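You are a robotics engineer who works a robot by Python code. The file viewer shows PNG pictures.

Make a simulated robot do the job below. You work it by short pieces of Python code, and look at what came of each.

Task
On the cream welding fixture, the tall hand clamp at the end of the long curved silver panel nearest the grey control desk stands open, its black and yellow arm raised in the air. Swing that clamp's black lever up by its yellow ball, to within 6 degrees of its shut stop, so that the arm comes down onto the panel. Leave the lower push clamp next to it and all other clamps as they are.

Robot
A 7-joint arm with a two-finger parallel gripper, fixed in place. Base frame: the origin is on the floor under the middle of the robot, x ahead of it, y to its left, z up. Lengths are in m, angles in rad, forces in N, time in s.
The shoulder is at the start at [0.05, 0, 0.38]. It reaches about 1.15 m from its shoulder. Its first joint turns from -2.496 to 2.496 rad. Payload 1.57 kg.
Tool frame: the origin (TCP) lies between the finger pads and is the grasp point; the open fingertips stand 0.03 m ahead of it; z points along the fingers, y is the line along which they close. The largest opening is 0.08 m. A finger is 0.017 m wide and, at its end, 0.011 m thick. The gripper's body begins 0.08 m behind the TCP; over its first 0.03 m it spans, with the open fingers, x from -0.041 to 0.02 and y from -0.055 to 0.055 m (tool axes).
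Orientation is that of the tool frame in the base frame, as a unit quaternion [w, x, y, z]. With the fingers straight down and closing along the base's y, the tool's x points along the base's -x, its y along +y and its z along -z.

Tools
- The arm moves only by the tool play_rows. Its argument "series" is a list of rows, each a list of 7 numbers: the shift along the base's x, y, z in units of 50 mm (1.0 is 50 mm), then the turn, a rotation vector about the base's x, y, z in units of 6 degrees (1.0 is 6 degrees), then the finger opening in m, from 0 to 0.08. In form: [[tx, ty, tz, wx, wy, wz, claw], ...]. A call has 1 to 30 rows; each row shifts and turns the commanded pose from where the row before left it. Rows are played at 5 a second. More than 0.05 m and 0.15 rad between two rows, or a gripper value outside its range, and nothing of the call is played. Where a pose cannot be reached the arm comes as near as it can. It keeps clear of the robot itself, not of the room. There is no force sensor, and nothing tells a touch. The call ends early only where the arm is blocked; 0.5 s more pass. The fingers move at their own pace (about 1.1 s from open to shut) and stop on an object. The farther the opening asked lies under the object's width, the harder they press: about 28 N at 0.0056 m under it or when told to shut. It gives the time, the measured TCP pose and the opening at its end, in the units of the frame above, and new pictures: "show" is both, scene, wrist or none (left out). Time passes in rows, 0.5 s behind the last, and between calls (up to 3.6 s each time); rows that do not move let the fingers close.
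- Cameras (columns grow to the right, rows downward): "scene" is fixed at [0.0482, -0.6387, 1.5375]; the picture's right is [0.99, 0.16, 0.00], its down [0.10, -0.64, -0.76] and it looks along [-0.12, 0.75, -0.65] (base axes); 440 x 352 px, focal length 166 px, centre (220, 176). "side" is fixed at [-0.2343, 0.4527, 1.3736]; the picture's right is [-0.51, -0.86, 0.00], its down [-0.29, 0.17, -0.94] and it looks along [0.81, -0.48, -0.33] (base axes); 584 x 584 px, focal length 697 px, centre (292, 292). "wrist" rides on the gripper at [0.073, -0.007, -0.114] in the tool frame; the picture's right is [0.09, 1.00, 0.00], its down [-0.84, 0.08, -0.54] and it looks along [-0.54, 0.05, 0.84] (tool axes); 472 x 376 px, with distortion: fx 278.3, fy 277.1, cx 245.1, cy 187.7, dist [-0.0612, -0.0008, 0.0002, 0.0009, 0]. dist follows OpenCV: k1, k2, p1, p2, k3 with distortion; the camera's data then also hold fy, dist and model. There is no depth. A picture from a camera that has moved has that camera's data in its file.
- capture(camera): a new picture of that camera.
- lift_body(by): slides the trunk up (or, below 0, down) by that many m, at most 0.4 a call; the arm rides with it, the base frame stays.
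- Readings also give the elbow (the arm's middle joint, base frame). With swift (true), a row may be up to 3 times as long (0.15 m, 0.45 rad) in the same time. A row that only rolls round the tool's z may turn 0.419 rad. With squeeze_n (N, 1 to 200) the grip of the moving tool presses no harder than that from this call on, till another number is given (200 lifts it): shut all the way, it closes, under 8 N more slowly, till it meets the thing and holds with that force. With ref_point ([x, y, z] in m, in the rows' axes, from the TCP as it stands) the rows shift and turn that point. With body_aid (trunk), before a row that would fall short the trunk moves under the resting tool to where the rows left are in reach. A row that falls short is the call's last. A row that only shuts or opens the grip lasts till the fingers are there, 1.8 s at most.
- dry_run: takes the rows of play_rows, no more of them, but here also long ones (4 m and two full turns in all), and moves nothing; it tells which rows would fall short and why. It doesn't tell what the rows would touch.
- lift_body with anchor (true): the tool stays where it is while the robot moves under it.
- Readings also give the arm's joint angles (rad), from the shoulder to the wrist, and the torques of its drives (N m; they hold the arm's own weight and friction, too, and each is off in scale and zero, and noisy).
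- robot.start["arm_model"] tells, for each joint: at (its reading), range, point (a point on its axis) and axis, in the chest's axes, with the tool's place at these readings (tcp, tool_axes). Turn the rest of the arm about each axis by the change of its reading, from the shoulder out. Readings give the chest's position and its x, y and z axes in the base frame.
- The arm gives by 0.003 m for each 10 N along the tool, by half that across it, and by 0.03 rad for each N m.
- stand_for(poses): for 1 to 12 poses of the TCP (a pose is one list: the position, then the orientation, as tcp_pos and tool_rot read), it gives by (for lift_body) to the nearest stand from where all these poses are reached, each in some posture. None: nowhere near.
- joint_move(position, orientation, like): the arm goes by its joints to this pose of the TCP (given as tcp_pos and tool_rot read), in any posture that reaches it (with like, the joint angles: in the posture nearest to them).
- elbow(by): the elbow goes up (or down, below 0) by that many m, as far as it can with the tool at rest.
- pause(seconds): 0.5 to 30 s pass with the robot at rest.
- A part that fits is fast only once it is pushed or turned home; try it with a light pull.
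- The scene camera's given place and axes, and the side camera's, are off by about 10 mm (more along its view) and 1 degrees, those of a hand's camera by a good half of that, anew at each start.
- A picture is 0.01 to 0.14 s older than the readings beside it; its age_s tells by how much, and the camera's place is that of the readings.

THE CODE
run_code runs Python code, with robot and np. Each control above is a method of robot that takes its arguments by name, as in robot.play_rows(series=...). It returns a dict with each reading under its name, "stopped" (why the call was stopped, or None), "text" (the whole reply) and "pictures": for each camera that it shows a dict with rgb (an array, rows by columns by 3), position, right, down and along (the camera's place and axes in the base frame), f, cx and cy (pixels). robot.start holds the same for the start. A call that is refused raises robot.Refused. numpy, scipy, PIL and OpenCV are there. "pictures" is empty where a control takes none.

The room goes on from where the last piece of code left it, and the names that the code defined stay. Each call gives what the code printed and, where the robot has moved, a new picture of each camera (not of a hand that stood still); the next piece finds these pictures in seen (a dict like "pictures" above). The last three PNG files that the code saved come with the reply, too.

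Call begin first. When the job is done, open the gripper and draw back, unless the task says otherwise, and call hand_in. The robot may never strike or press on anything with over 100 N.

Request:
begin()

```text
The code runs in /workdir/runs/start0.
t: 0.0
tcp_pos: [0.3868, -0.0825, 0.736]
tool_rot: [0.0, 0.0, 1.0, 0.001]
grip_width: 0.0798
joint angles: [0.209, -0.016, 0.016, 0.33, -0.033, 0.623, -0.216]
joint torques: [0.39, -8.08, -0.44, -4.71, 0.07, -0.04, 0.02]
elbow: [0.1518, -0.0296, 0.9947]
trunk travel left (down, up): [-0.1, 0.11]
chest position: [-0.0006, -0.0002, 0.4648]
chest axes: [[1.0, 0.0, -0.0004], [0.0, 1.0, -0.0007], [0.0004, 0.0007, 1.0]]
at 0 s; pictures: scene, wrist, side
```

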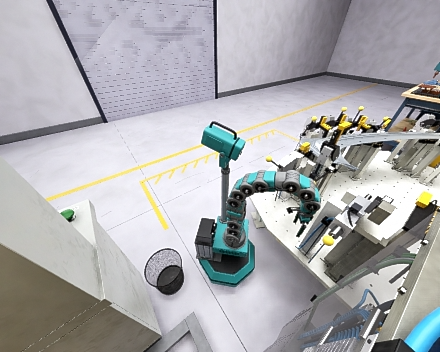

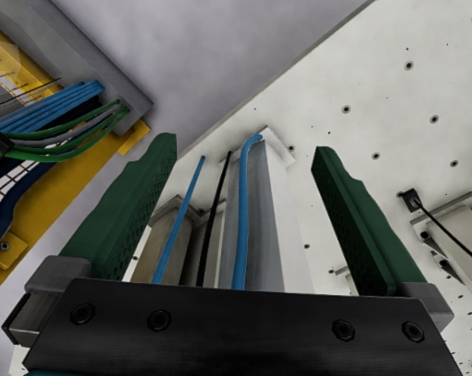

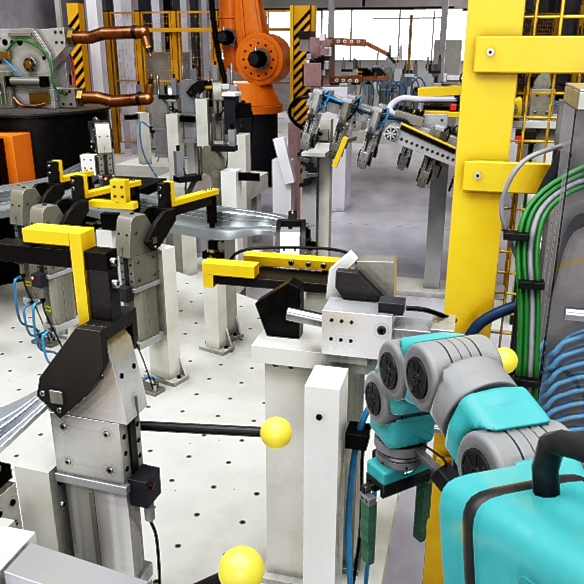

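```python
from PIL import Image
import json
print(robot.start.keys())
for k,v in robot.start.items():
    if k not in('pictures',): print(k, v)
for c,p in robot.start['pictures'].items():
    print(c,{k:v for k,v in p.items() if k!='rgb'})
def save(p,name,scale=2,box=None):
    im=Image.fromarray(p['rgb'])
    if box: im=im.crop(box)
    im=im.resize((int(im.width*scale),int(im.height*scale)),Image.LANCZOS); im.save(name)
P=robot.start['pictures']
save(P['scene'],'a.png',5,(220,80,440,300))
save(P['side'],'b.png',2)
save(P['scene'],'c.png',3)
```

```text
dict_keys(['stopped', 'text', 't', 'tcp_pos', 'tool_rot', 'grip_width', 'joint angles', 'joint torques', 'elbow', 'trunk travel left (down, up)', 'chest position', 'chest axes', 'pictures', 'arm_model'])
stopped None
text t: 0.0
tcp_pos: [0.3868, -0.0825, 0.736]
tool_rot: [0.0, 0.0, 1.0, 0.001]
grip_width: 0.0798
joint angles: [0.209, -0.016, 0.016, 0.33, -0.033, 0.623, -0.216]
joint torques: [0.39, -8.08, -0.44, -4.71, 0.07, -0.04, 0.02]
elbow: [0.1518, -0.0296, 0.9947]
trunk travel left (down, up): [-0.1, 0.11]
chest position: [-0.0006, -0.0002, 0.4648]
chest axes: [[1.0, 0.0, -0.0004], [0.0, 1.0, -0.0007], [0.0004, 0.0007, 1.0]]
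t 0.0
tcp_pos [0.3868, -0.0825, 0.736]
tool_rot [0.0, 0.0, 1.0, 0.001]
grip_width 0.0798
joint angles [0.209, -0.016, 0.016, 0.33, -0.033, 0.623, -0.216]
joint torques [0.39, -8.08, -0.44, -4.71, 0.07, -0.04, 0.02]
elbow [0.1518, -0.0296, 0.9947]
trunk travel left (down, up) [-0.1, 0.11]
chest position [-0.0006, -0.0002, 0.4648]
chest axes [[1.0, 0.0, -0.0004], [0.0, 1.0, -0.0007], [0.0004, 0.0007, 1.0]]
arm_model {'at': [0.20892, -0.01518, 0.01588, 0.32969, -0.03334, 0.62273, -0.21712], 'range': [[-2.46091, 2.46091], [-0.41888, 0.64577], [-0.62832, 0.62832], [-0.29671, 0.64577], [-2.86234, 2.86234], [-0.68068, 0.68068], [-3.00197, 3.00197]], 'point': [[0.0498, -0.0003, -0.0847], [0.0466, 0.0003, 0.1442], [0.0399, 0.0004, 0.288], [0.1523, -0.0313, 0.5299], [0.2195, -0.0462, 0.551], [0.3861, -0.0829, 0.4881], [0.3862, -0.0829, 0.4281]], 'axis': [[0.0004, 0.0007, -1.0], [0.6222, 2.9348, 0.0023], [1.9545, -0.4145, 0.0914], [0.8235, 3.9121, 0.1301], [0.9335, -0.2063, 0.2932], [0.6466, 2.9295, 0.0021], [0.0005, 0.0006, -1.0]], 'slides': [False, False, False, False, False, False, False], 'tcp': [0.3862, -0.0828, 0.2731], 'tool_axes': [[-1.0, 0.0001, -0.0005], [0.0001, 1.0, 0.0006], [0.0005, 0.0006, -1.0]]}
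scene {'position': array([ 0.0482, -0.6387,  1.5375]), 'right': array([0.9879, 0.1552, 0.    ]), 'down': array([ 0.1012, -0.6445, -0.7579]), 'along': array([-0.1176,  0.7487, -0.6524]), 'f': 166.1, 'cx': 220.0, 'cy': 176.0, 'age_s': 0.091}
wrist {'position': array([ 0.3148, -0.0871,  0.8518]), 'right': array([-0.0916,  0.9958, -0.0013]), 'down': array([0.8372, 0.0776, 0.5412]), 'along': array([ 0.5391,  0.0485, -0.8409]), 'f': 278.3, 'cx': 245.1, 'cy': 187.7, 'fy': 277.1, 'dist': array([-0.0612, -0.0008,  0.0002,  0.0009,  0.    ]), 'model': 'radial', 'age_s': 0.089}
side {'position': array([-0.2343,  0.4527,  1.3736]), 'right': array([-0.5119, -0.859 ,  0.    ]), 'down': array([-0.286 ,  0.1704, -0.9429]), 'along': array([ 0.81  , -0.4827, -0.3329]), 'f': 696.8, 'cx': 292.0, 'cy': 292.0, 'age_s': 0.073}
at 0 s; pictures: a.png, b.png, c.png
```

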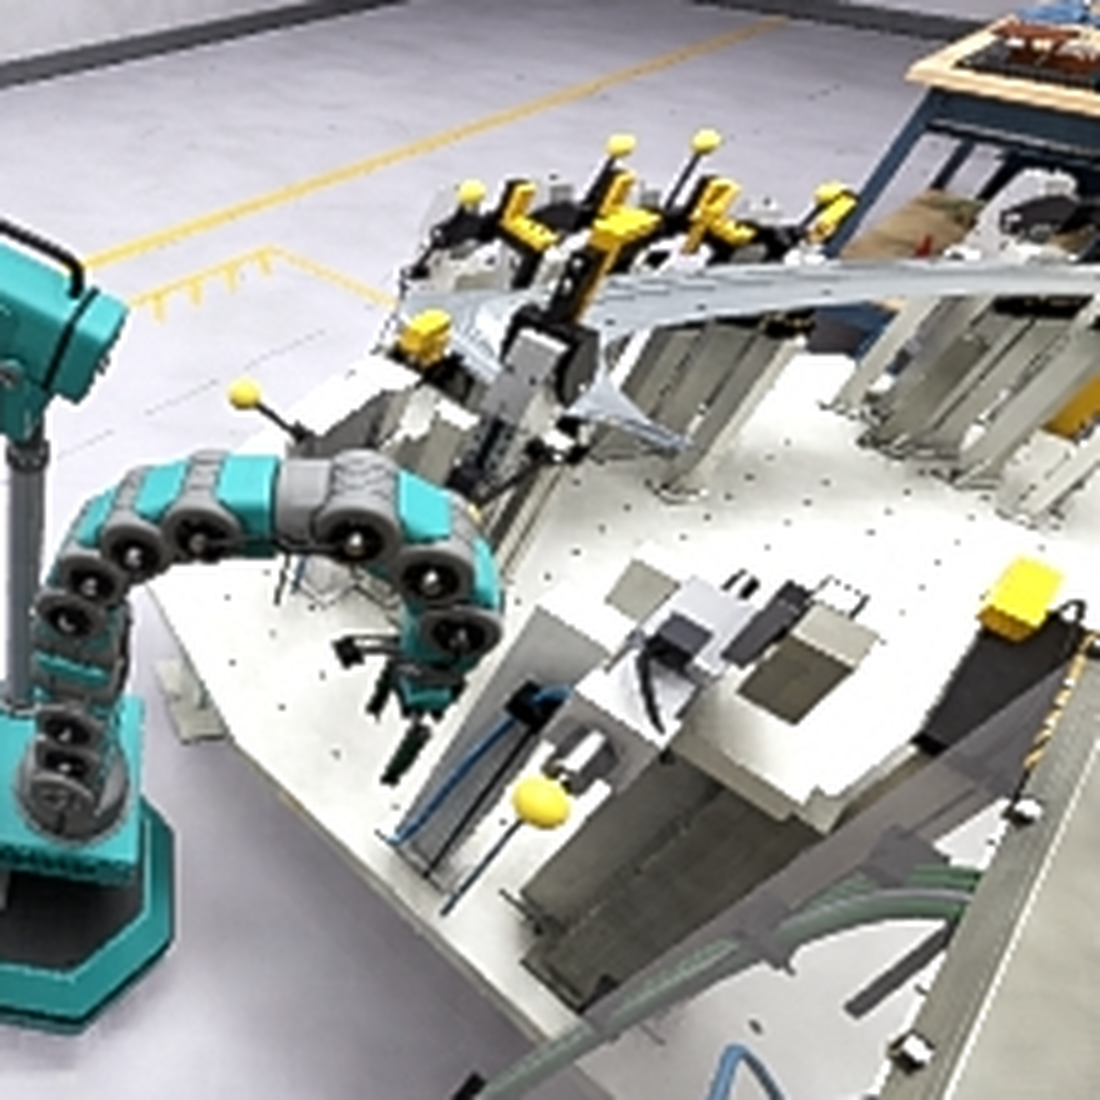

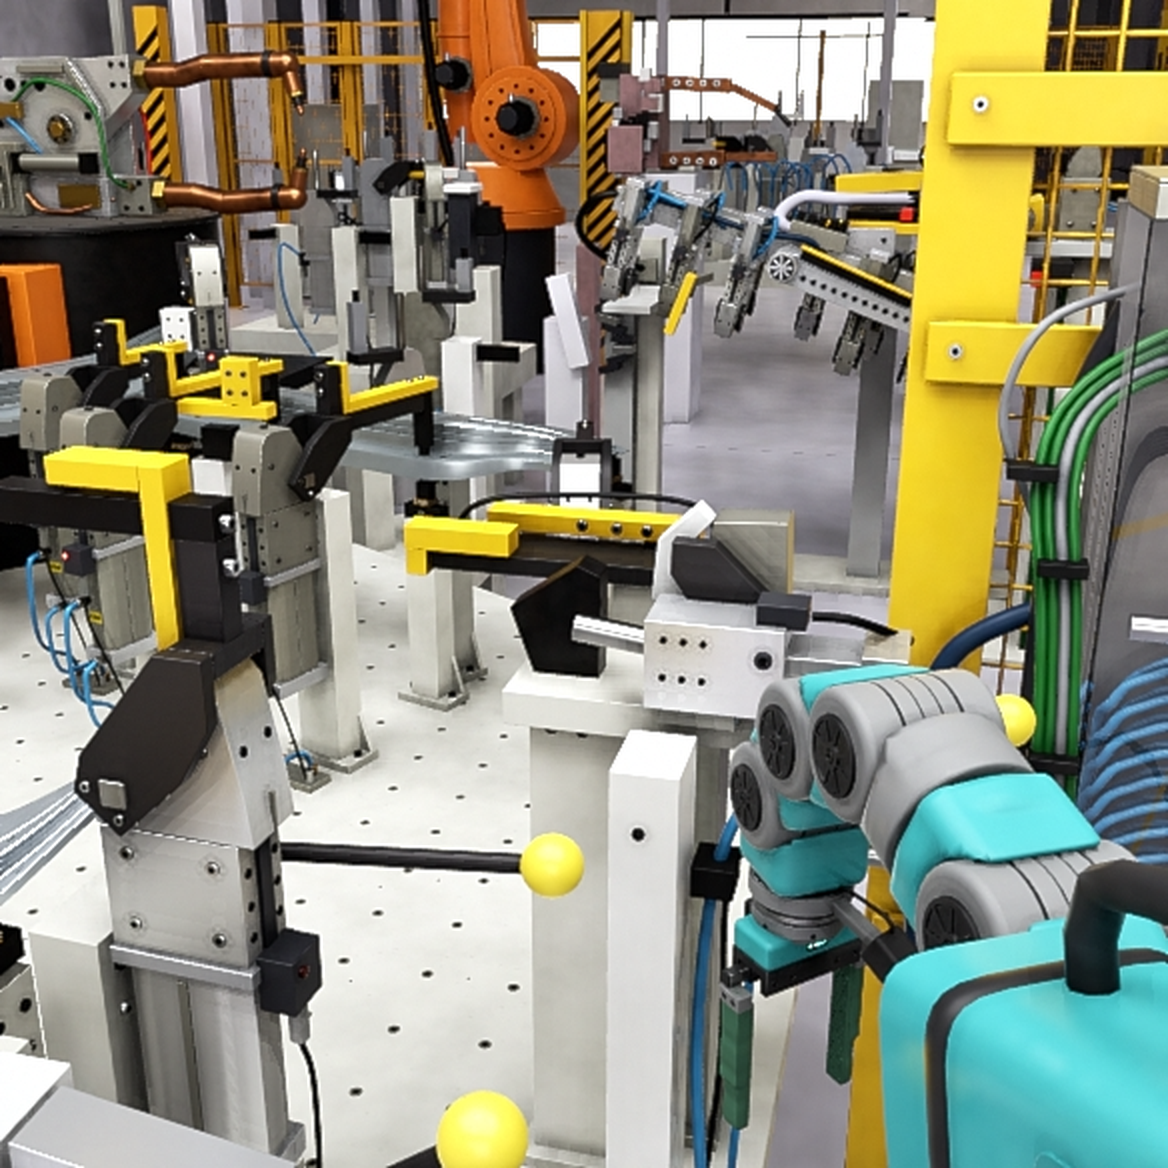

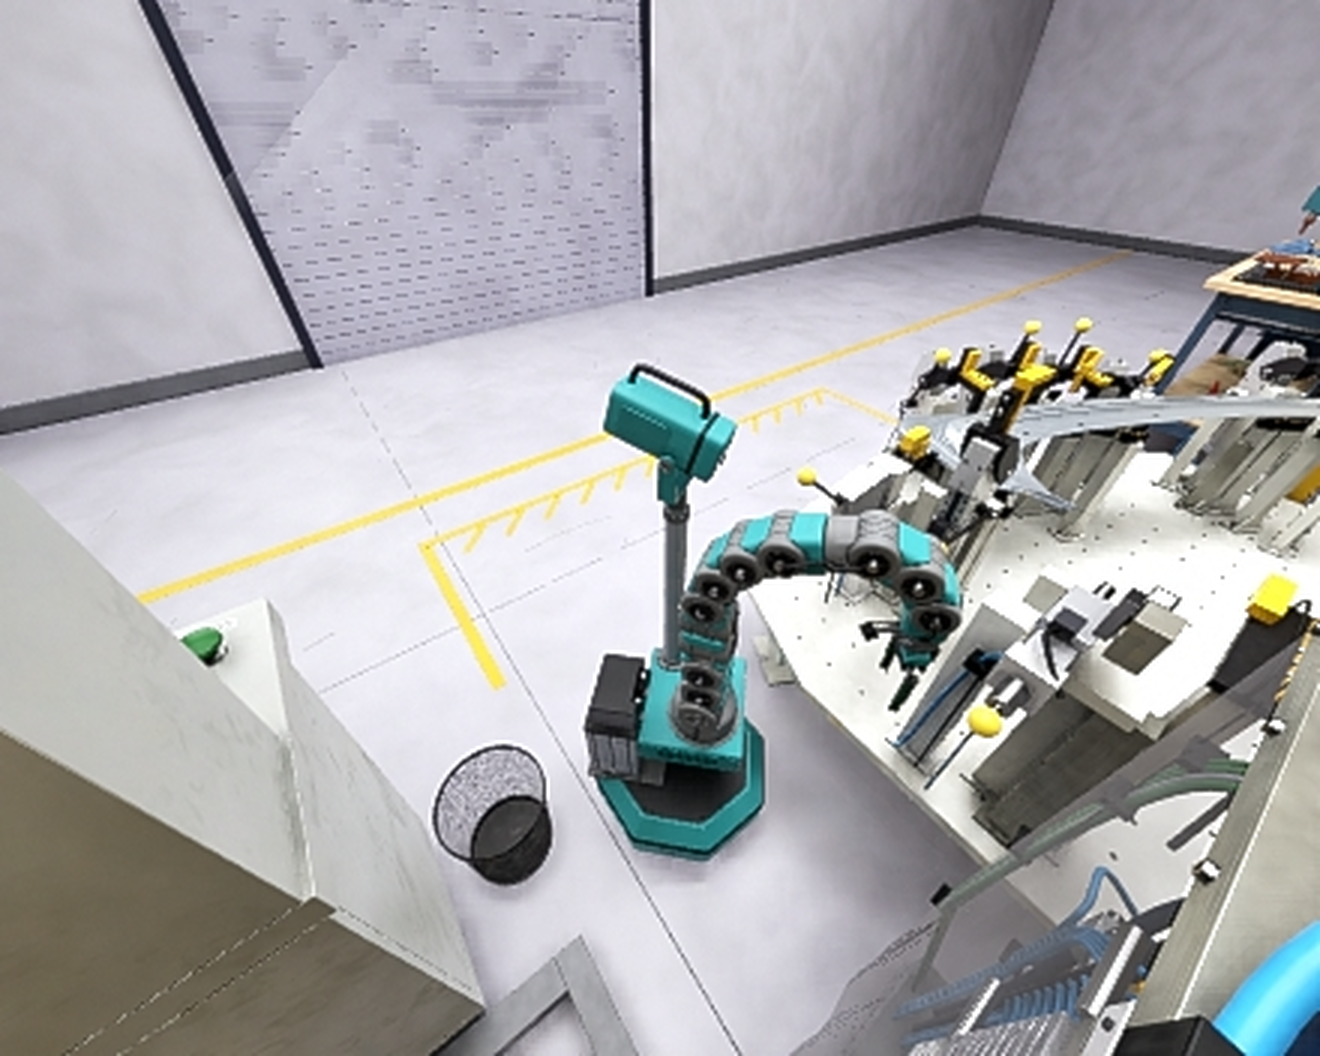

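```python
import cv2
np.set_printoptions(precision=4,suppress=True)
def ray(p,u,v):
    if 'dist' in p:
        K=np.array([[p['f'],0,p['cx']],[0,p['fy'],p['cy']],[0,0,1]])
        x,y=cv2.undistortPoints(np.array([[[u,v]]],float),K,np.array(p['dist'],float))[0,0]
    else:
        x=(u-p['cx'])/p['f']; y=(v-p['cy'])/p['f']
    d=np.array(p['right'])*x+np.array(p['down'])*y+np.array(p['along'])
    return np.array(p['position']),d/np.linalg.norm(d)
def proj(p,X):
    d=np.array(X)-p['position']; x,y,z=d@p['right'],d@p['down'],d@p['along']
    x/=z;y/=z
    if 'dist' in p:
        k1,k2,p1,p2,k3=p['dist']; r2=x*x+y*y; f=1+k1*r2+k2*r2*r2
        x,y=x*f+2*p1*x*y+p2*(r2+2*x*x), y*f+p1*(r2+2*y*y)+2*p2*x*y
    return np.array([p['cx']+p['f']*x,p['cy']+p.get('fy',p['f'])*y])
def tri(*rays):
    A=np.zeros((3,3));b=np.zeros(3)
    for o,d in rays:
        M=np.eye(3)-np.outer(d,d);A+=M;b+=M@o
    X=np.linalg.solve(A,b)
    return X,[float(np.linalg.norm(np.cross(X-o,d))) for o,d in rays]
S,D=P['scene'],P['side']
sc=lambda u,v:ray(S,220+u/5,80+v/5)
sd=lambda u,v:ray(D,u/2,v/2)
print('target ball',tri(sc(470,520),sd(552,865)))
print('push ball',tri(sc(243,393),sd(483,1137)))
print('right ball',tri(sc(541,800),sd(1012,720)))
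print('yellow top',tri(sc(625,225),sd(118,460)))
print('clamp head',tri(sc(540,350),sd(220,680)))
print('post top',tri(sc(570,610),sd(655,750)))
save(P['side'],'a.png',4,(0,200,320,520))
save(P['scene'],'b.png',10,(260,100,370,210))
```

```text
target ball (array([0.4418, 0.0776, 0.9186]), [0.006688270780385654, 0.006688270780385344])
push ball (array([0.2101, 0.2411, 0.9497]), [0.003369143061492989, 0.0033691430614929347])
right ball (array([ 0.3908, -0.2712,  0.9547]), [0.005476749254545767, 0.005476749254545573])
yellow top (array([0.5651, 0.285 , 1.1744]), [0.001447389646165829, 0.0014473896461653932])
clamp head (array([0.5245, 0.2488, 1.0429]), [0.003773711629901884, 0.0037737116299020653])
post top (array([ 0.502 , -0.0459,  0.9339]), [0.0022894851274296926, 0.002289485127429665])
at 0 s; pictures: a.png, b.png
```

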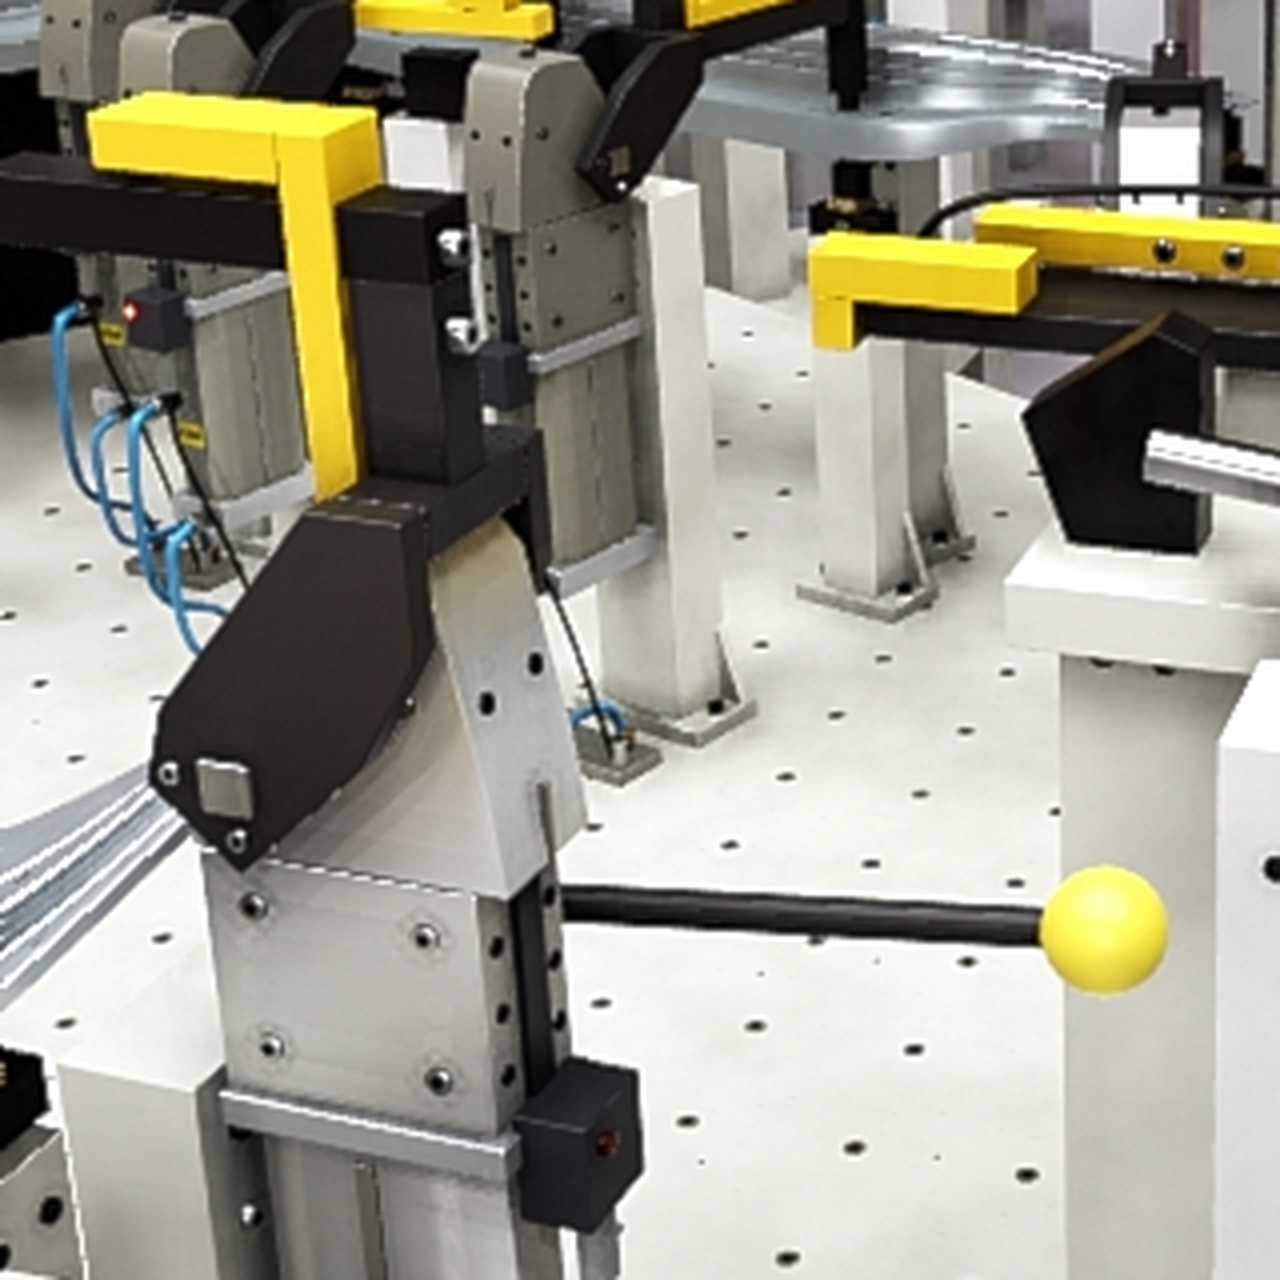

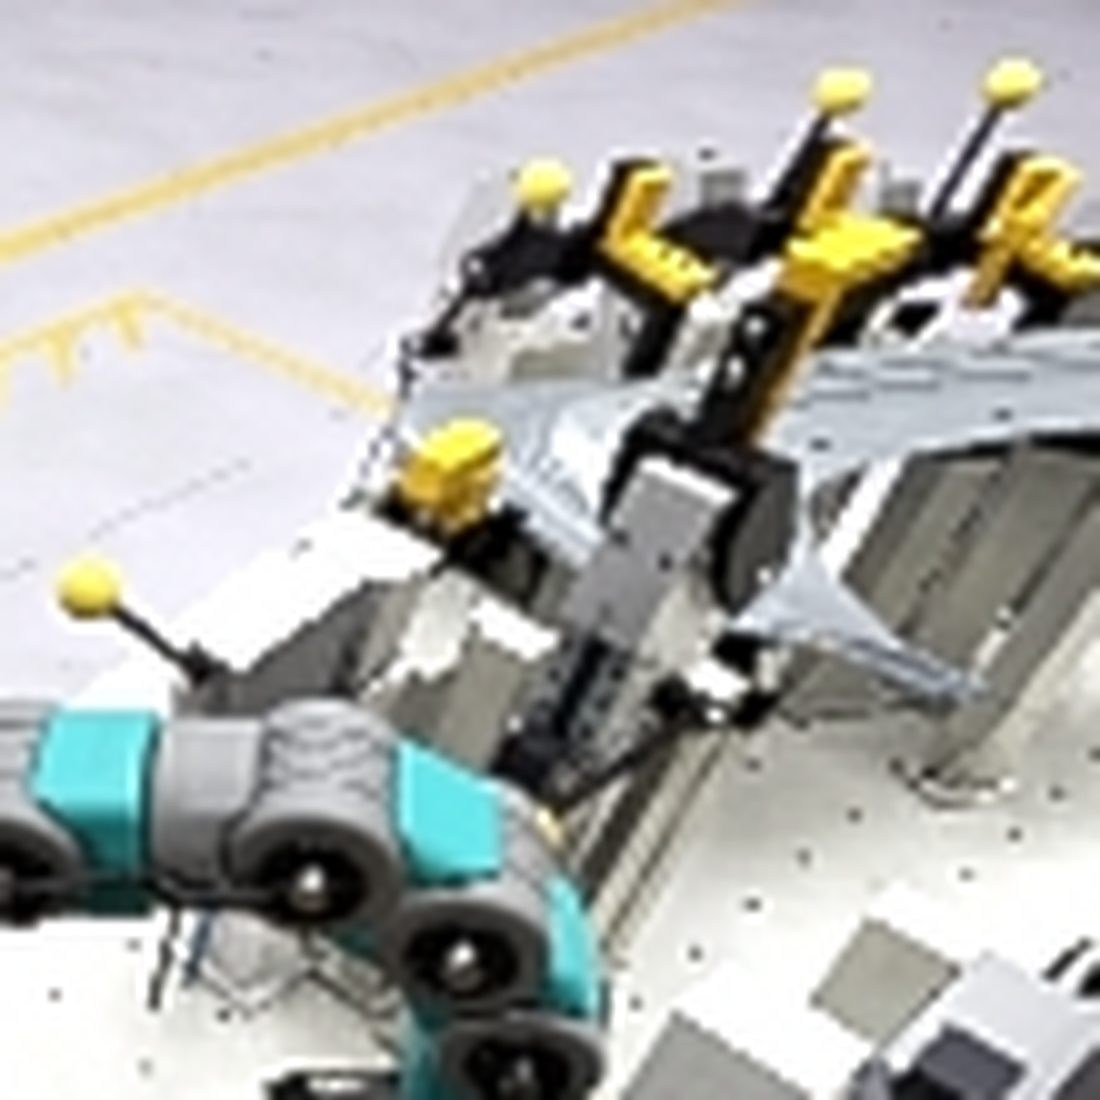

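```python
from scipy.spatial.transform import Rotation as Rot
def q2R(q): return Rot.from_quat([q[1],q[2],q[3],q[0]])
def R2q(R):
    x,y,z,w=R.as_quat(); return [float(w),float(x),float(y),float(z)]
def toolR(heading,pitch,roll=0):
    # pitch: degrees below horizontal of the tool z; roll 0: camera under/behind as at start
    R0=Rot.from_matrix(np.array([[-1,0,0],[0,1,0],[0,0,-1.]]))
    return Rot.from_euler('z',heading,degrees=True)*Rot.from_euler('y',-(90-pitch),degrees=True)*R0*Rot.from_euler('z',roll,degrees=True)
state={'p':np.array(robot.start['tcp_pos']),'R':q2R(robot.start['tool_rot'])}
def rows_to(p0,R0,p1,R1,claw,step=0.025,astep=0.08,n=None):
    dp=np.array(p1)-p0; w=(R1*R0.inv()).as_rotvec()
    if n is None: n=max(1,int(np.ceil(max(np.linalg.norm(dp)/step,np.linalg.norm(w)/astep))))
    return [list(map(float,np.r_[dp/n/0.05,w/n/np.radians(6),claw]))]*n
def path_rows(wps,claw,**kw):
    p,R=state['p'],state['R'];rows=[]
    for p1,R1 in wps:
        rows+=rows_to(p,R,p1,R1,claw,**kw);p,R=np.array(p1),R1
    return rows
def upd(r):
    state['p']=np.array(r['tcp_pos']);state['R']=q2R(r['tool_rot']);state['r']=r
print(toolR(0,90).as_matrix(), toolR(40,45).as_matrix())
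rows=path_rows([([0.33,-0.08,0.78],state['R']),([0.31,-0.05,1.0],toolR(10,70)),([0.33,0.0,1.08],toolR(40,50))],0.08,step=0.04,astep=0.12)
print(len(rows)); print(robot.dry_run(series=rows)['text'])
for h in (30,50):
  for pit in (0,20,45,70,90):
    for roll in (0,180):
        r=robot.stand_for(poses=[[0.44,0.078,0.92]+R2q(toolR(h,pit,roll))])
        r2=robot.stand_for(poses=[[0.57,0.23,1.12]+R2q(toolR(h,pit,roll))])
        print(h,pit,roll,r['text'],'|',r2['text'])
```

```text
[[-1.  0.  0.]
 [ 0.  1.  0.]
 [ 0.  0. -1.]] [[-0.5417 -0.6428  0.5417]
 [-0.4545  0.766   0.4545]
 [-0.7071 -0.     -0.7071]]
14
would fall short: row 3, 4, 5, 6, 7, 8 (row 3: joint 6 at its end (1 is at the shoulder); short by 0.026 m and 0.035 rad; the last pose is in reach with the trunk moved by 0.1 m; with body_aid the robot looks for a place from which the rows are in reach)
30 0 0 by: 0.0 | by: 0.1
30 0 180 by: 0.0 | by: 0.1
30 20 0 by: 0.0 | by: 0.1
30 20 180 by: 0.0 | by: 0.1
30 45 0 by: 0.0 | by: None
30 45 180 by: 0.0 | by: None
30 70 0 by: 0.1 | by: None
30 70 180 by: 0.1 | by: None
30 90 0 by: None | by: None
30 90 180 by: None | by: None
50 0 0 by: 0.0 | by: 0.1
50 0 180 by: 0.0 | by: 0.1
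50 20 0 by: 0.0 | by: 0.1
50 20 180 by: 0.0 | by: 0.1
50 45 0 by: 0.0 | by: None
50 45 180 by: 0.0 | by: None
50 70 0 by: 0.1 | by: None
50 70 180 by: 0.1 | by: None
50 90 0 by: None | by: None
50 90 180 by: None | by: None
at 0 s; pictures: scene, wrist, side
```

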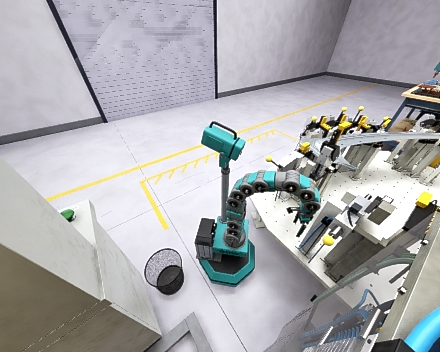

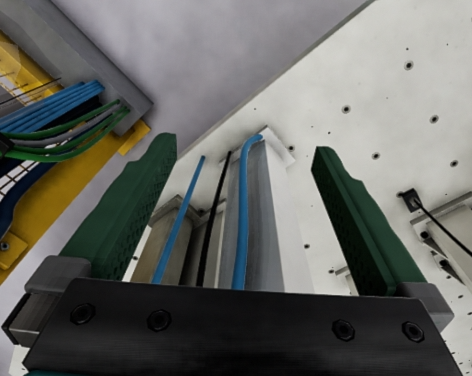

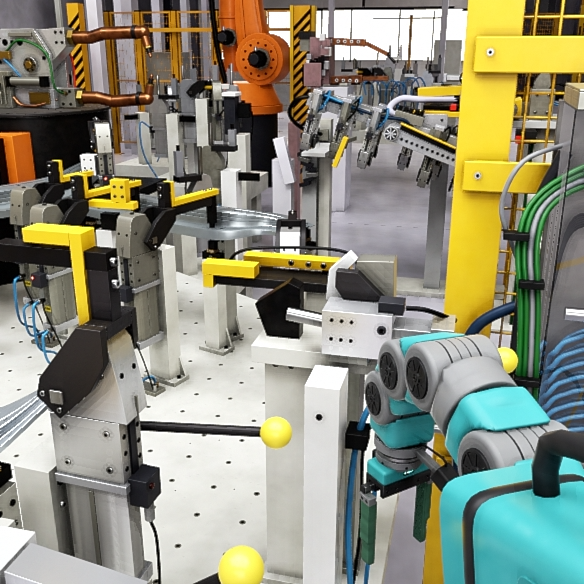

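```python
from scipy.optimize import least_squares
def fk(q,chest_z=0.4648):
    R=Rot.from_euler('z',-q[0]); p=np.array([0.0492,-0.0005,chest_z]); pts=[p.copy()]
    s=0.072; ez=np.array([0,0,1.])
    for i in range(3):
        R=R*Rot.from_euler('y',q[1]); p=p+R.apply(ez*s); pts.append(p.copy())
    for i in range(2):
        R=R*Rot.from_euler('x',q[2]); p=p+R.apply(ez*s); pts.append(p.copy())
    for i in range(4):
        R=R*Rot.from_euler('y',q[3]); p=p+R.apply(ez*(s if i<3 else 0.135)); pts.append(p.copy())
    R=R*Rot.from_euler('z',q[4])
    for i in range(3):
        R=R*Rot.from_euler('y',q[5]); p=p+R.apply(ez*(s if i<2 else 0.215)); pts.append(p.copy())
    R=R*Rot.from_euler('z',q[6])
    return p,R,np.array(pts)
q0=np.array(robot.start['arm_model']['at'])
p,R,pts=fk(q0); print(p,R.as_matrix()); print(pts-[0,0,0.4648])
print('valve',tri(sc(530,705),sd(716,870)))
print('head front',tri(sc(110,340),sd(950,1050)))
print('lever hub (scene) on side lever line:')
for u in (200,220,240,260): print(tri(ray(S,329,170),sd(u,850+(u-280)*0.05)))
```

```text
[ 0.3856 -0.0827  0.7377] [[-1.      0.0001  0.    ]
 [ 0.0001  1.     -0.0002]
 [-0.     -0.0002 -1.    ]]
[[ 0.0492 -0.0005  0.    ]
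 [ 0.0481 -0.0003  0.072 ]
 [ 0.046   0.0002  0.144 ]
 [ 0.0428  0.0009  0.2159]
 [ 0.0393  0.0004  0.2878]
 [ 0.0357 -0.0011  0.3597]
 [ 0.055  -0.0074  0.4288]
 [ 0.0952 -0.0178  0.4876]
 [ 0.1519 -0.0311  0.5298]
 [ 0.278  -0.0589  0.5694]
 [ 0.3446 -0.0737  0.5464]
 [ 0.3856 -0.0827  0.4879]
 [ 0.3856 -0.0827  0.2729]]
valve (array([ 0.4881, -0.0893,  0.8352]), [0.002236861045559875, 0.0022368610455599167])
head front (array([0.0426, 0.1448, 1.0677]), [0.0025633089711142925, 0.0025633089711143368])
lever hub (scene) on side lever line:
(array([0.5886, 0.2551, 0.9018]), [0.0035767234682237024, 0.003576723468224153])
(array([0.5814, 0.2453, 0.9052]), [3.753380449226184e-05, 3.753380449220377e-05])
(array([0.5742, 0.2356, 0.9087]), [0.003483169711870269, 0.0034831697118703035])
(array([0.567 , 0.2259, 0.9122]), [0.006984813000124889, 0.006984813000124623])
at 0 s; pictures: none, as the robot has not moved
```

```python
lim=np.array(robot.start['arm_model']['range'])
def ik(p,R,qs,cz,w=0.02):
    def f(q):
        pp,RR,_=fk(q,cz)
        return np.r_[(pp-p)*10,(RR*R.inv()).as_rotvec()*2,w*(q-qs)*np.array([1,3,2,4,1,3,1])]
    r=least_squares(f,np.clip(qs,lim[:,0]+1e-4,lim[:,1]-1e-4),bounds=(lim[:,0],lim[:,1]))
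    pp,RR,pts=fk(r.x,cz)
    return r.x,np.linalg.norm(pp-p),(RR*R.inv()).magnitude(),pts
wps=[([0.35,-0.075,0.75],toolR(0,85)),([0.345,-0.06,0.83],toolR(5,72)),([0.345,-0.03,0.92],toolR(15,52)),([0.36,0.0,0.98],toolR(35,30))]
for cz in (0.4648,0.5648):
    q=q0
    for p,R in wps:
        q,e,ea,pts=ik(np.array(p),R,q,cz); print(q,round(e,4),round(ea,3),pts[[5,8,9,11]].round(2).tolist())
rows=path_rows(wps,0.08,step=0.04,astep=0.12)
print(len(rows)); print(robot.dry_run(series=rows)['text'])
```

```text
[ 0.218  -0.0651  0.0236  0.3623 -0.0289  0.6008 -0.2187] 0.0 0.0 [[-0.01, 0.01, 0.82], [0.09, -0.02, 1.0], [0.22, -0.05, 1.04], [0.33, -0.08, 0.96]]
[ 0.1906 -0.0928  0.0437  0.3207 -0.0026  0.6115 -0.2677] 0.0 0.0 [[-0.03, 0.01, 0.81], [0.04, -0.02, 1.01], [0.15, -0.05, 1.08], [0.28, -0.07, 1.03]]
[ 0.1304 -0.1254  0.0893  0.2962  0.065   0.5714 -0.3497] 0.0 0.0 [[-0.06, -0.01, 0.81], [-0.02, -0.04, 1.01], [0.08, -0.06, 1.1], [0.22, -0.06, 1.09]]
[ 0.0297 -0.1454  0.221   0.3123  0.15    0.4857 -0.5868] 0.0 0.0 [[-0.07, -0.04, 0.79], [-0.03, -0.12, 0.98], [0.07, -0.14, 1.07], [0.21, -0.11, 1.09]]
[ 0.2335 -0.083   0.0292  0.471  -0.0378  0.474  -0.2175] 0.0 0.0 [[-0.02, 0.01, 0.92], [0.1, -0.03, 1.07], [0.23, -0.06, 1.06], [0.33, -0.08, 0.96]]
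[ 0.22   -0.1309  0.0596  0.445  -0.0253  0.4846 -0.2792] 0.0 0.0 [[-0.06, 0.01, 0.9], [0.03, -0.02, 1.08], [0.16, -0.05, 1.11], [0.28, -0.07, 1.03]]
[ 0.1908 -0.1792  0.1343  0.4302  0.0049  0.4497 -0.3868] 0.0 0.0 [[-0.1, -0.0, 0.89], [-0.04, -0.05, 1.07], [0.08, -0.07, 1.13], [0.22, -0.06, 1.09]]
[ 0.1827 -0.1926  0.34    0.4353  0.0089  0.3875 -0.6633] 0.0 0.0 [[-0.11, -0.04, 0.87], [-0.05, -0.14, 1.04], [0.07, -0.14, 1.09], [0.21, -0.11, 1.09]]
14
every row is in reach
at 0 s; pictures: scene, wrist, side
```

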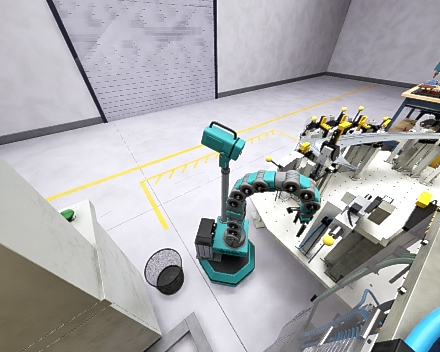

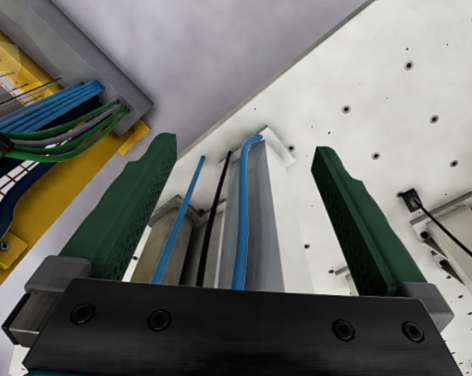

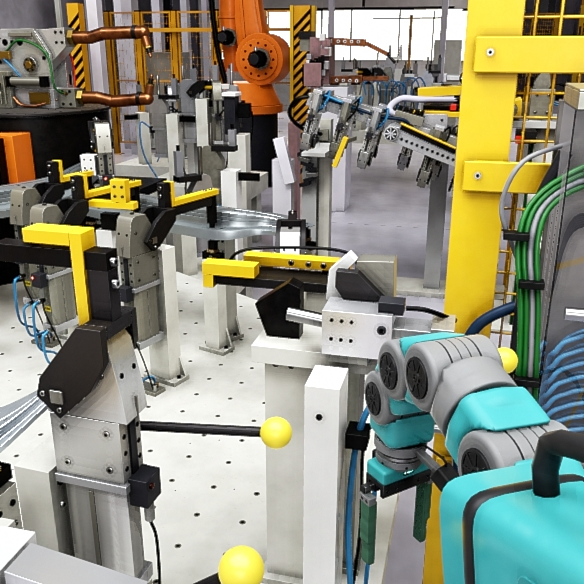

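```python
def go(wps,claw,show='none',extra={},**kw):
    rows=path_rows(wps,claw,**kw)
    r=robot.play_rows(series=rows,show=show,**extra) if show!='none' else robot.play_rows(series=rows,**extra)
    upd(r); print(r['text']); return r
r=go(wps[:2],0.08)
```

```text
t: 2.1
tcp_pos: [0.3439, -0.0581, 0.8322]
tool_rot: [0.158, -0.042, 0.987, 0.004]
grip_width: 0.0798
joint angles: [0.171, -0.094, 0.047, 0.319, -0.019, 0.613, -0.251]
joint torques: [0.26, -3.78, -0.84, -5.21, 0.16, -0.31, 0.04]
elbow: [0.0402, -0.0247, 1.0079]
joints allow a turn about the tool's z of: [0.524, -3.316]
trunk travel left (down, up): [-0.1, 0.11]
chest position: [-0.001, -0.0001, 0.4648]
chest axes: [[1.0, 0.0, 0.0003], [0.0, 1.0, -0.0008], [-0.0003, 0.0008, 1.0]]
at 2 s; pictures: scene, wrist, side
```

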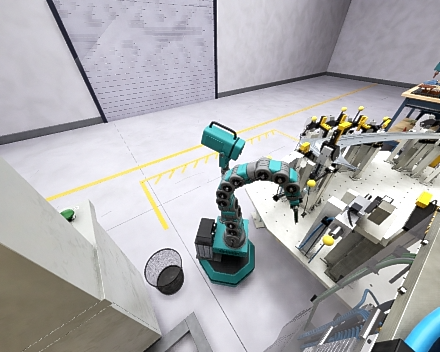

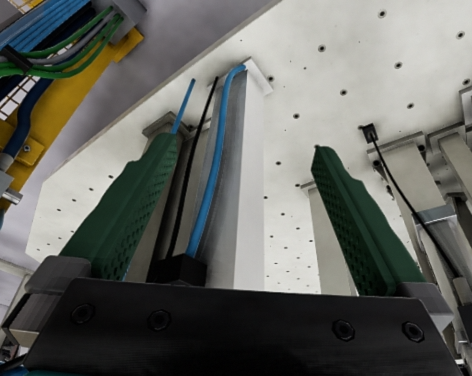

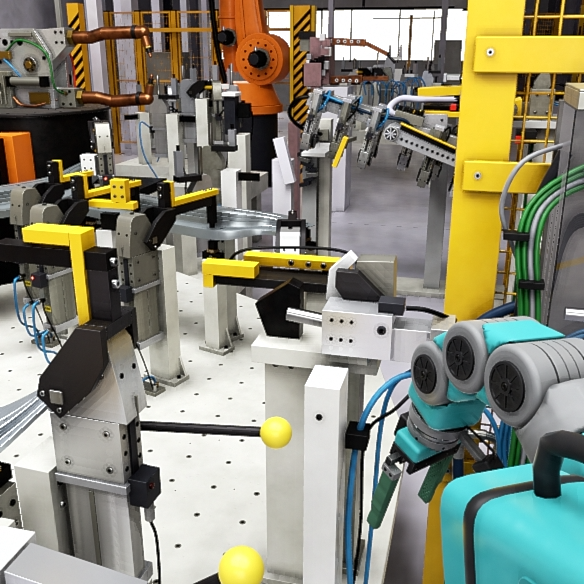

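```python
S1=seen['scene'];D1=seen['side']
r=robot.lift_body(by=0.1);upd(r);print(r['text'])
r=go([([0.345,-0.03,0.97],toolR(20,52)),([0.36,-0.01,0.99],toolR(42,32))],0.08)
```

```text
t: 4.0
tcp_pos: [0.3447, -0.0599, 0.9312]
tool_rot: [0.157, -0.042, 0.987, 0.004]
grip_width: 0.0798
joint angles: [0.178, -0.094, 0.047, 0.319, -0.017, 0.613, -0.257]
joint torques: [-0.23, -3.95, -0.94, -3.96, 0.2, -0.34, 0.1]
elbow: [0.0391, -0.0234, 1.1103]
trunk travel left (down, up): [-0.2, 0.01]
chest position: [-0.0008, 0.0011, 0.5646]
chest axes: [[1.0, 0.0, 0.0003], [0.0, 1.0, -0.0008], [-0.0003, 0.0008, 1.0]]
t: 7.0
tcp_pos: [0.3593, -0.0093, 0.9902]
tool_rot: [0.45, -0.317, 0.816, 0.175]
grip_width: 0.0798
joint angles: [0.017, -0.178, 0.374, 0.384, -0.101, 0.447, -0.66]
joint torques: [0.16, -3.26, -4.64, -4.55, 1.11, -0.53, 0.0]
elbow: [-0.0191, -0.1738, 1.0318]
joints allow a turn about the tool's z of: [2.618, -3.316]
trunk travel left (down, up): [-0.2, 0.01]
chest position: [-0.001, 0.0008, 0.5646]
chest axes: [[1.0, 0.0, 0.0008], [0.0, 1.0, -0.0001], [-0.0008, 0.0001, 1.0]]
at 7 s; pictures: scene, wrist, side
```

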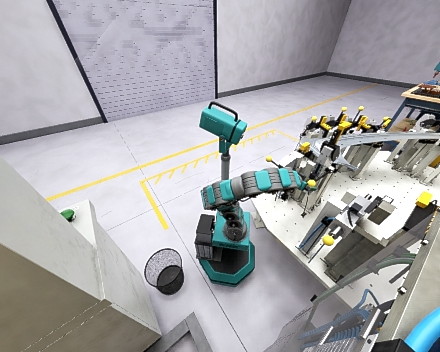

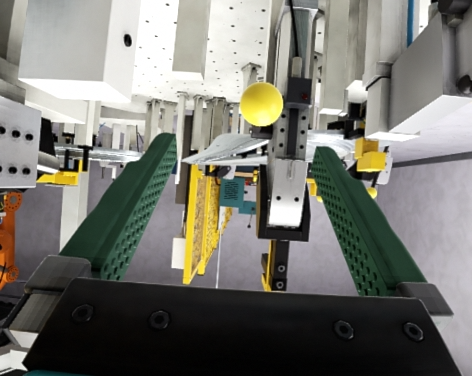

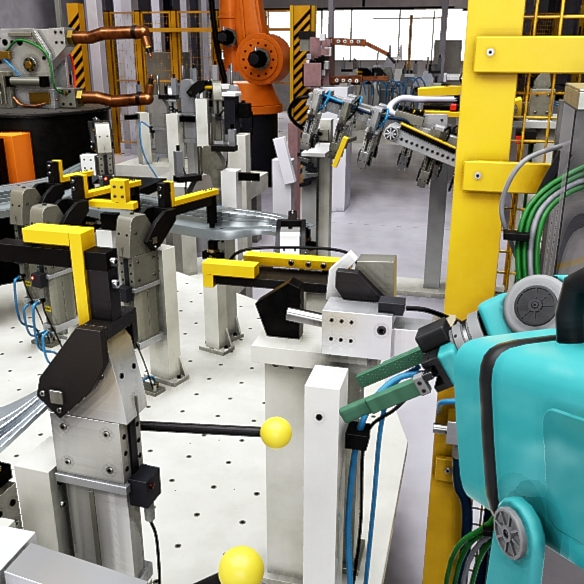

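```python
W=[seen['wrist']]
def savew(p,name,scale=3,box=None):
    im=Image.fromarray(p['rgb'])
    if box: im=im.crop(box)
    im=im.resize((int(im.width*scale),int(im.height*scale)),Image.LANCZOS); im.save(name)
savew(W[0],'a.png',4,(160,0,420,300))
def blob(p,u,v,rad=45):
    rgb=p['rgb'].astype(float)
    m=((np.minimum(rgb[...,0],rgb[...,1])-rgb[...,2]>35)&(rgb[...,0]>70)).astype(np.uint8)
    yy,xx=np.mgrid[:m.shape[0],:m.shape[1]]
    m[(xx-u)**2+(yy-v)**2>rad**2]=0
    n,l,st,c=cv2.connectedComponentsWithStats(m)
    i=1+np.argmax(st[1:,4]); mm=(l==i).astype(np.uint8)
    cnt=cv2.findContours(mm,cv2.RETR_EXTERNAL,cv2.CHAIN_APPROX_NONE)[0][0]
    f=np.zeros_like(mm);cv2.drawContours(f,[cv2.convexHull(cnt)],0,1,-1)
    ys,xs=np.nonzero(f)
    return xs.mean()+0.5,ys.mean()+0.5,np.sqrt(f.sum()/np.pi)
bw=blob(W[0],261,104,28);bd=blob(D1,276,432,22);bs=blob(S1,311,184,7);print(bw,bd,bs)
print(tri(ray(W[0],*bw[:2]),ray(D1,*bd[:2])))
print(tri(ray(S1,*bs[:2]),ray(D1,*bd[:2])))
X,_=tri(ray(W[0],*bw[:2]),ray(D1,*bd[:2]),ray(S1,*bs[:2]));print(X,_)
print('radius',bd[2]/D1['f']*((X-D1['position'])@D1['along']),bw[2]/278*((X-W[0]['position'])@W[0]['along']))
print({k:v for k,v in W[0].items() if k!='rgb'})
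save(S1,'b.png',10,(260,100,370,210))
```

```text
(np.float64(261.4645259938838), np.float64(104.32813455657492), np.float64(22.813080982420978)) (np.float64(276.16629464285717), np.float64(432.6752232142857), np.float64(16.88803298257901)) (np.float64(311.19117647058823), np.float64(183.08823529411765), np.float64(4.652426491681278))
(array([0.4333, 0.078 , 0.9164]), [7.673423726660225e-05, 7.673423726658466e-05])
(array([0.43  , 0.0819, 0.9224]), [0.0033358613029143406, 0.003335861302914499])
[0.4324 0.0806 0.9194] [0.00399077330329374, 0.0024095687339510184, 0.005627345013290606]
radius 0.0211062846674214 0.020457190962616598
{'position': array([ 0.2641, -0.1046,  0.9902]), 'right': array([-0.7066,  0.7032, -0.0792]), 'down': array([-0.0627,  0.0493,  0.9968]), 'along': array([0.7048, 0.7093, 0.0092]), 'f': 278.3, 'cx': 245.1, 'cy': 187.7, 'fy': 277.1, 'dist': array([-0.0612, -0.0008,  0.0002,  0.0009,  0.    ]), 'model': 'radial', 'age_s': 0.074}
at 7 s; pictures: a.png, b.png
```

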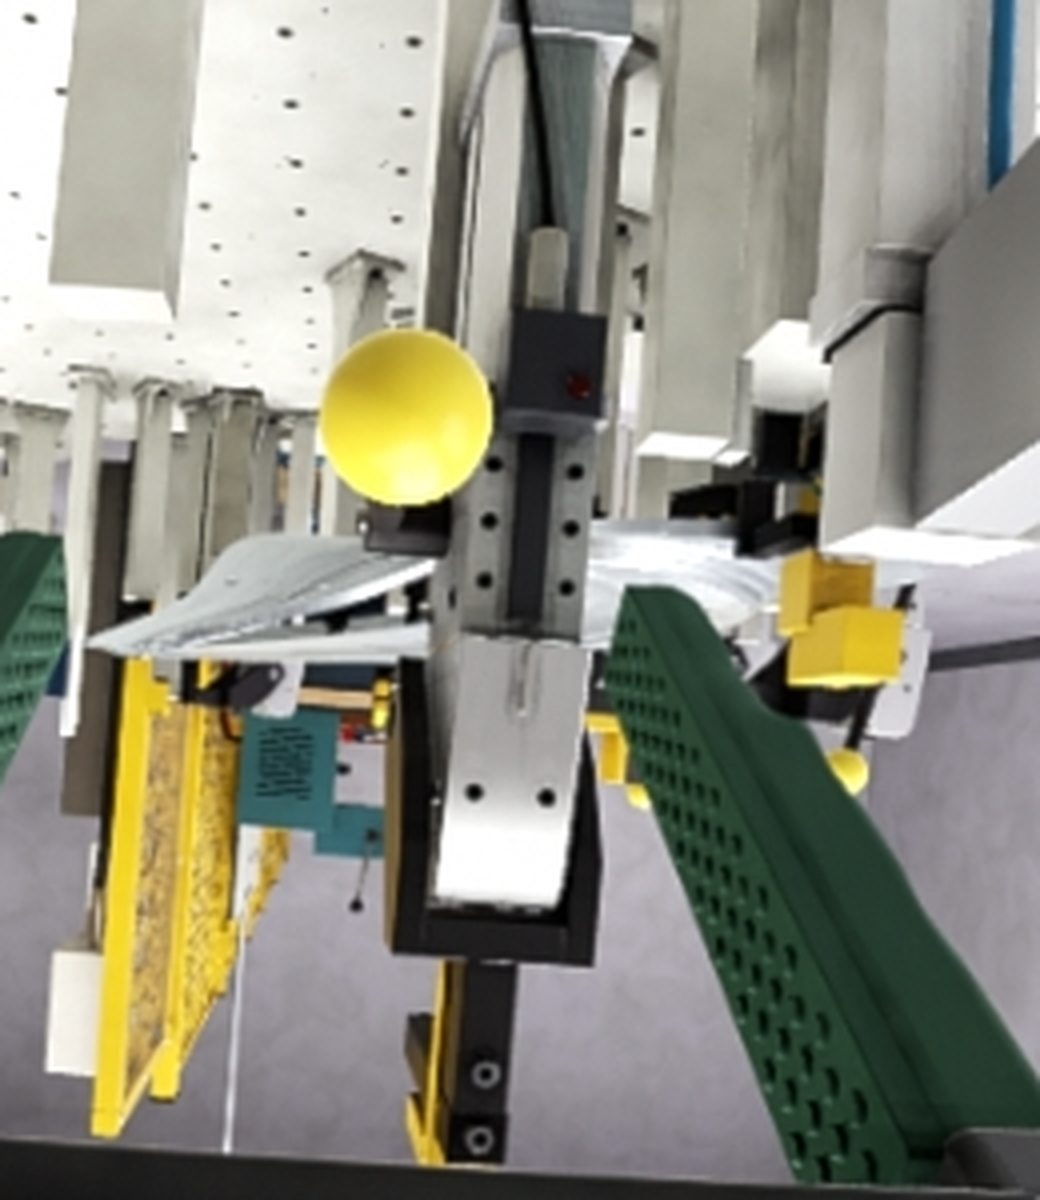

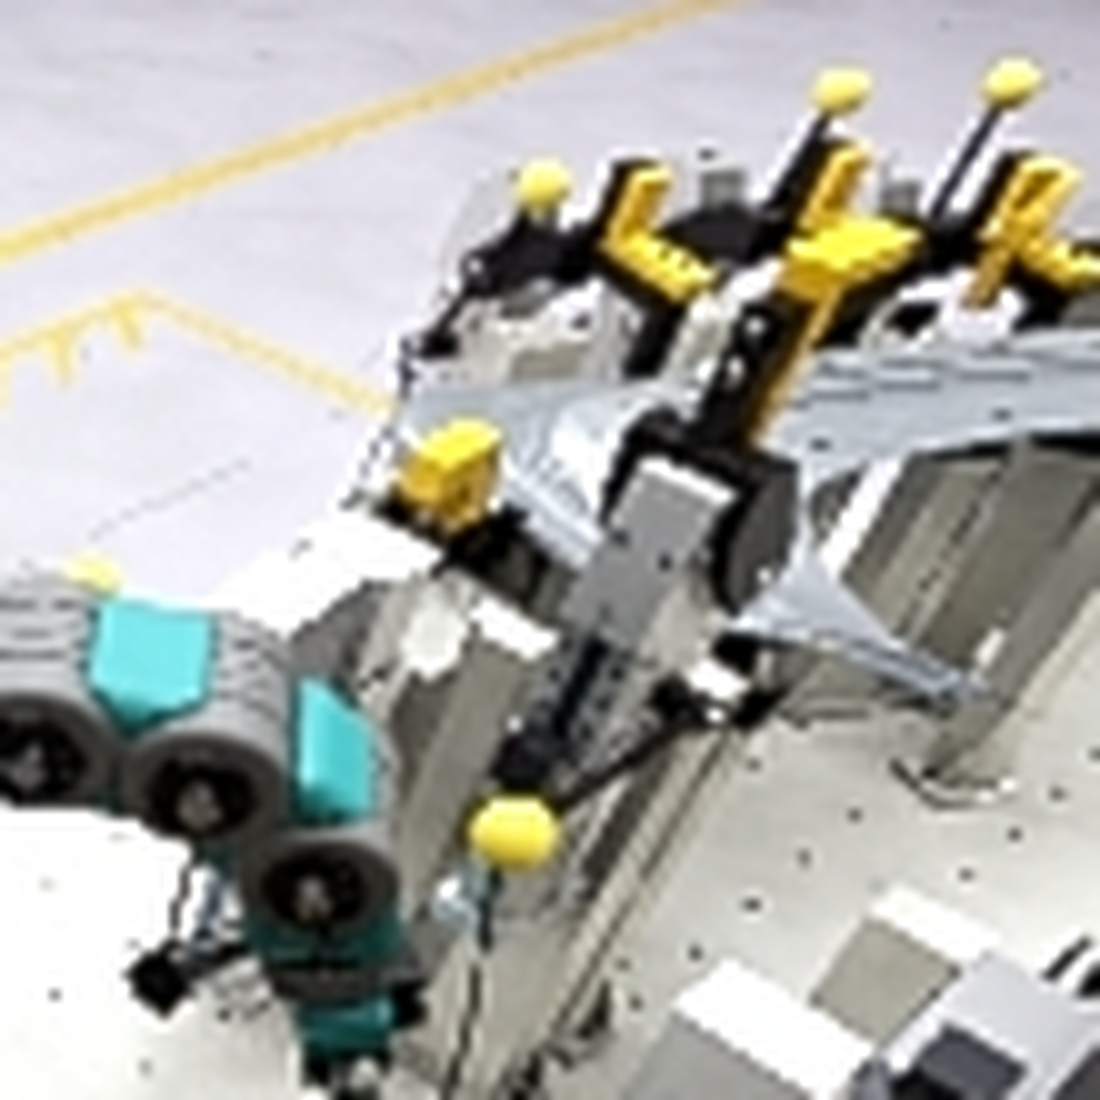

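```python
print('blk',tri(sc(680,640),sd(785,603)))
print('stop top',tri(sc(835,635),sd(755,515)))
CZ=0.5646
def chk(wps,q=None):
    q=np.array(state['r']['joint angles']) if q is None else q
    for p,R in wps:
        q,e,ea,pts=ik(np.array(p),R,q,CZ); print(q,round(e,4),round(ea,3),pts[[5,8,9,11]].round(2).tolist(),'cam',(np.array(p)+R.apply([0.073,-0.007,-0.114])).round(3))
wps=[([0.38,-0.01,1.08],toolR(42,38)),([0.48,0.02,1.11],toolR(58,45))]
chk(wps)
print(robot.dry_run(series=path_rows(wps,0.08))['text'])
```

```text
blk (array([ 0.5041, -0.1565,  1.0251]), [0.00017081289368711973, 0.00017081289368726745])
stop top (array([ 0.5724, -0.1788,  1.0712]), [0.0008562628592398598, 0.0008562628592395428])
[-0.1856 -0.0944  0.2323  0.2236  0.0179  0.5843 -0.5908] 0.0 0.0 [[-0.02, -0.06, 0.91], [0.04, -0.14, 1.1], [0.12, -0.16, 1.2], [0.25, -0.12, 1.21]] cam [ 0.285 -0.105  1.093]
[ 0.2171  0.071   0.1098  0.1018  0.6769  0.6807 -0.8177] 0.0128 0.12 [[0.1, -0.04, 0.92], [0.18, -0.1, 1.11], [0.25, -0.14, 1.22], [0.38, -0.11, 1.24]] cam [ 0.416 -0.096  1.139]
would fall short: row 7, 8, 9 (row 7: joint 6 at its end (1 is at the shoulder); short by 0.006 m and 0.017 rad; no clear posture reaches the last pose from here; it does with the tool turned by [-0.105, -0.157, -0.192] rad about the base axes; with body_aid the robot looks for a place from which the rows are in reach)
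at 7 s; pictures: scene, wrist, side
```

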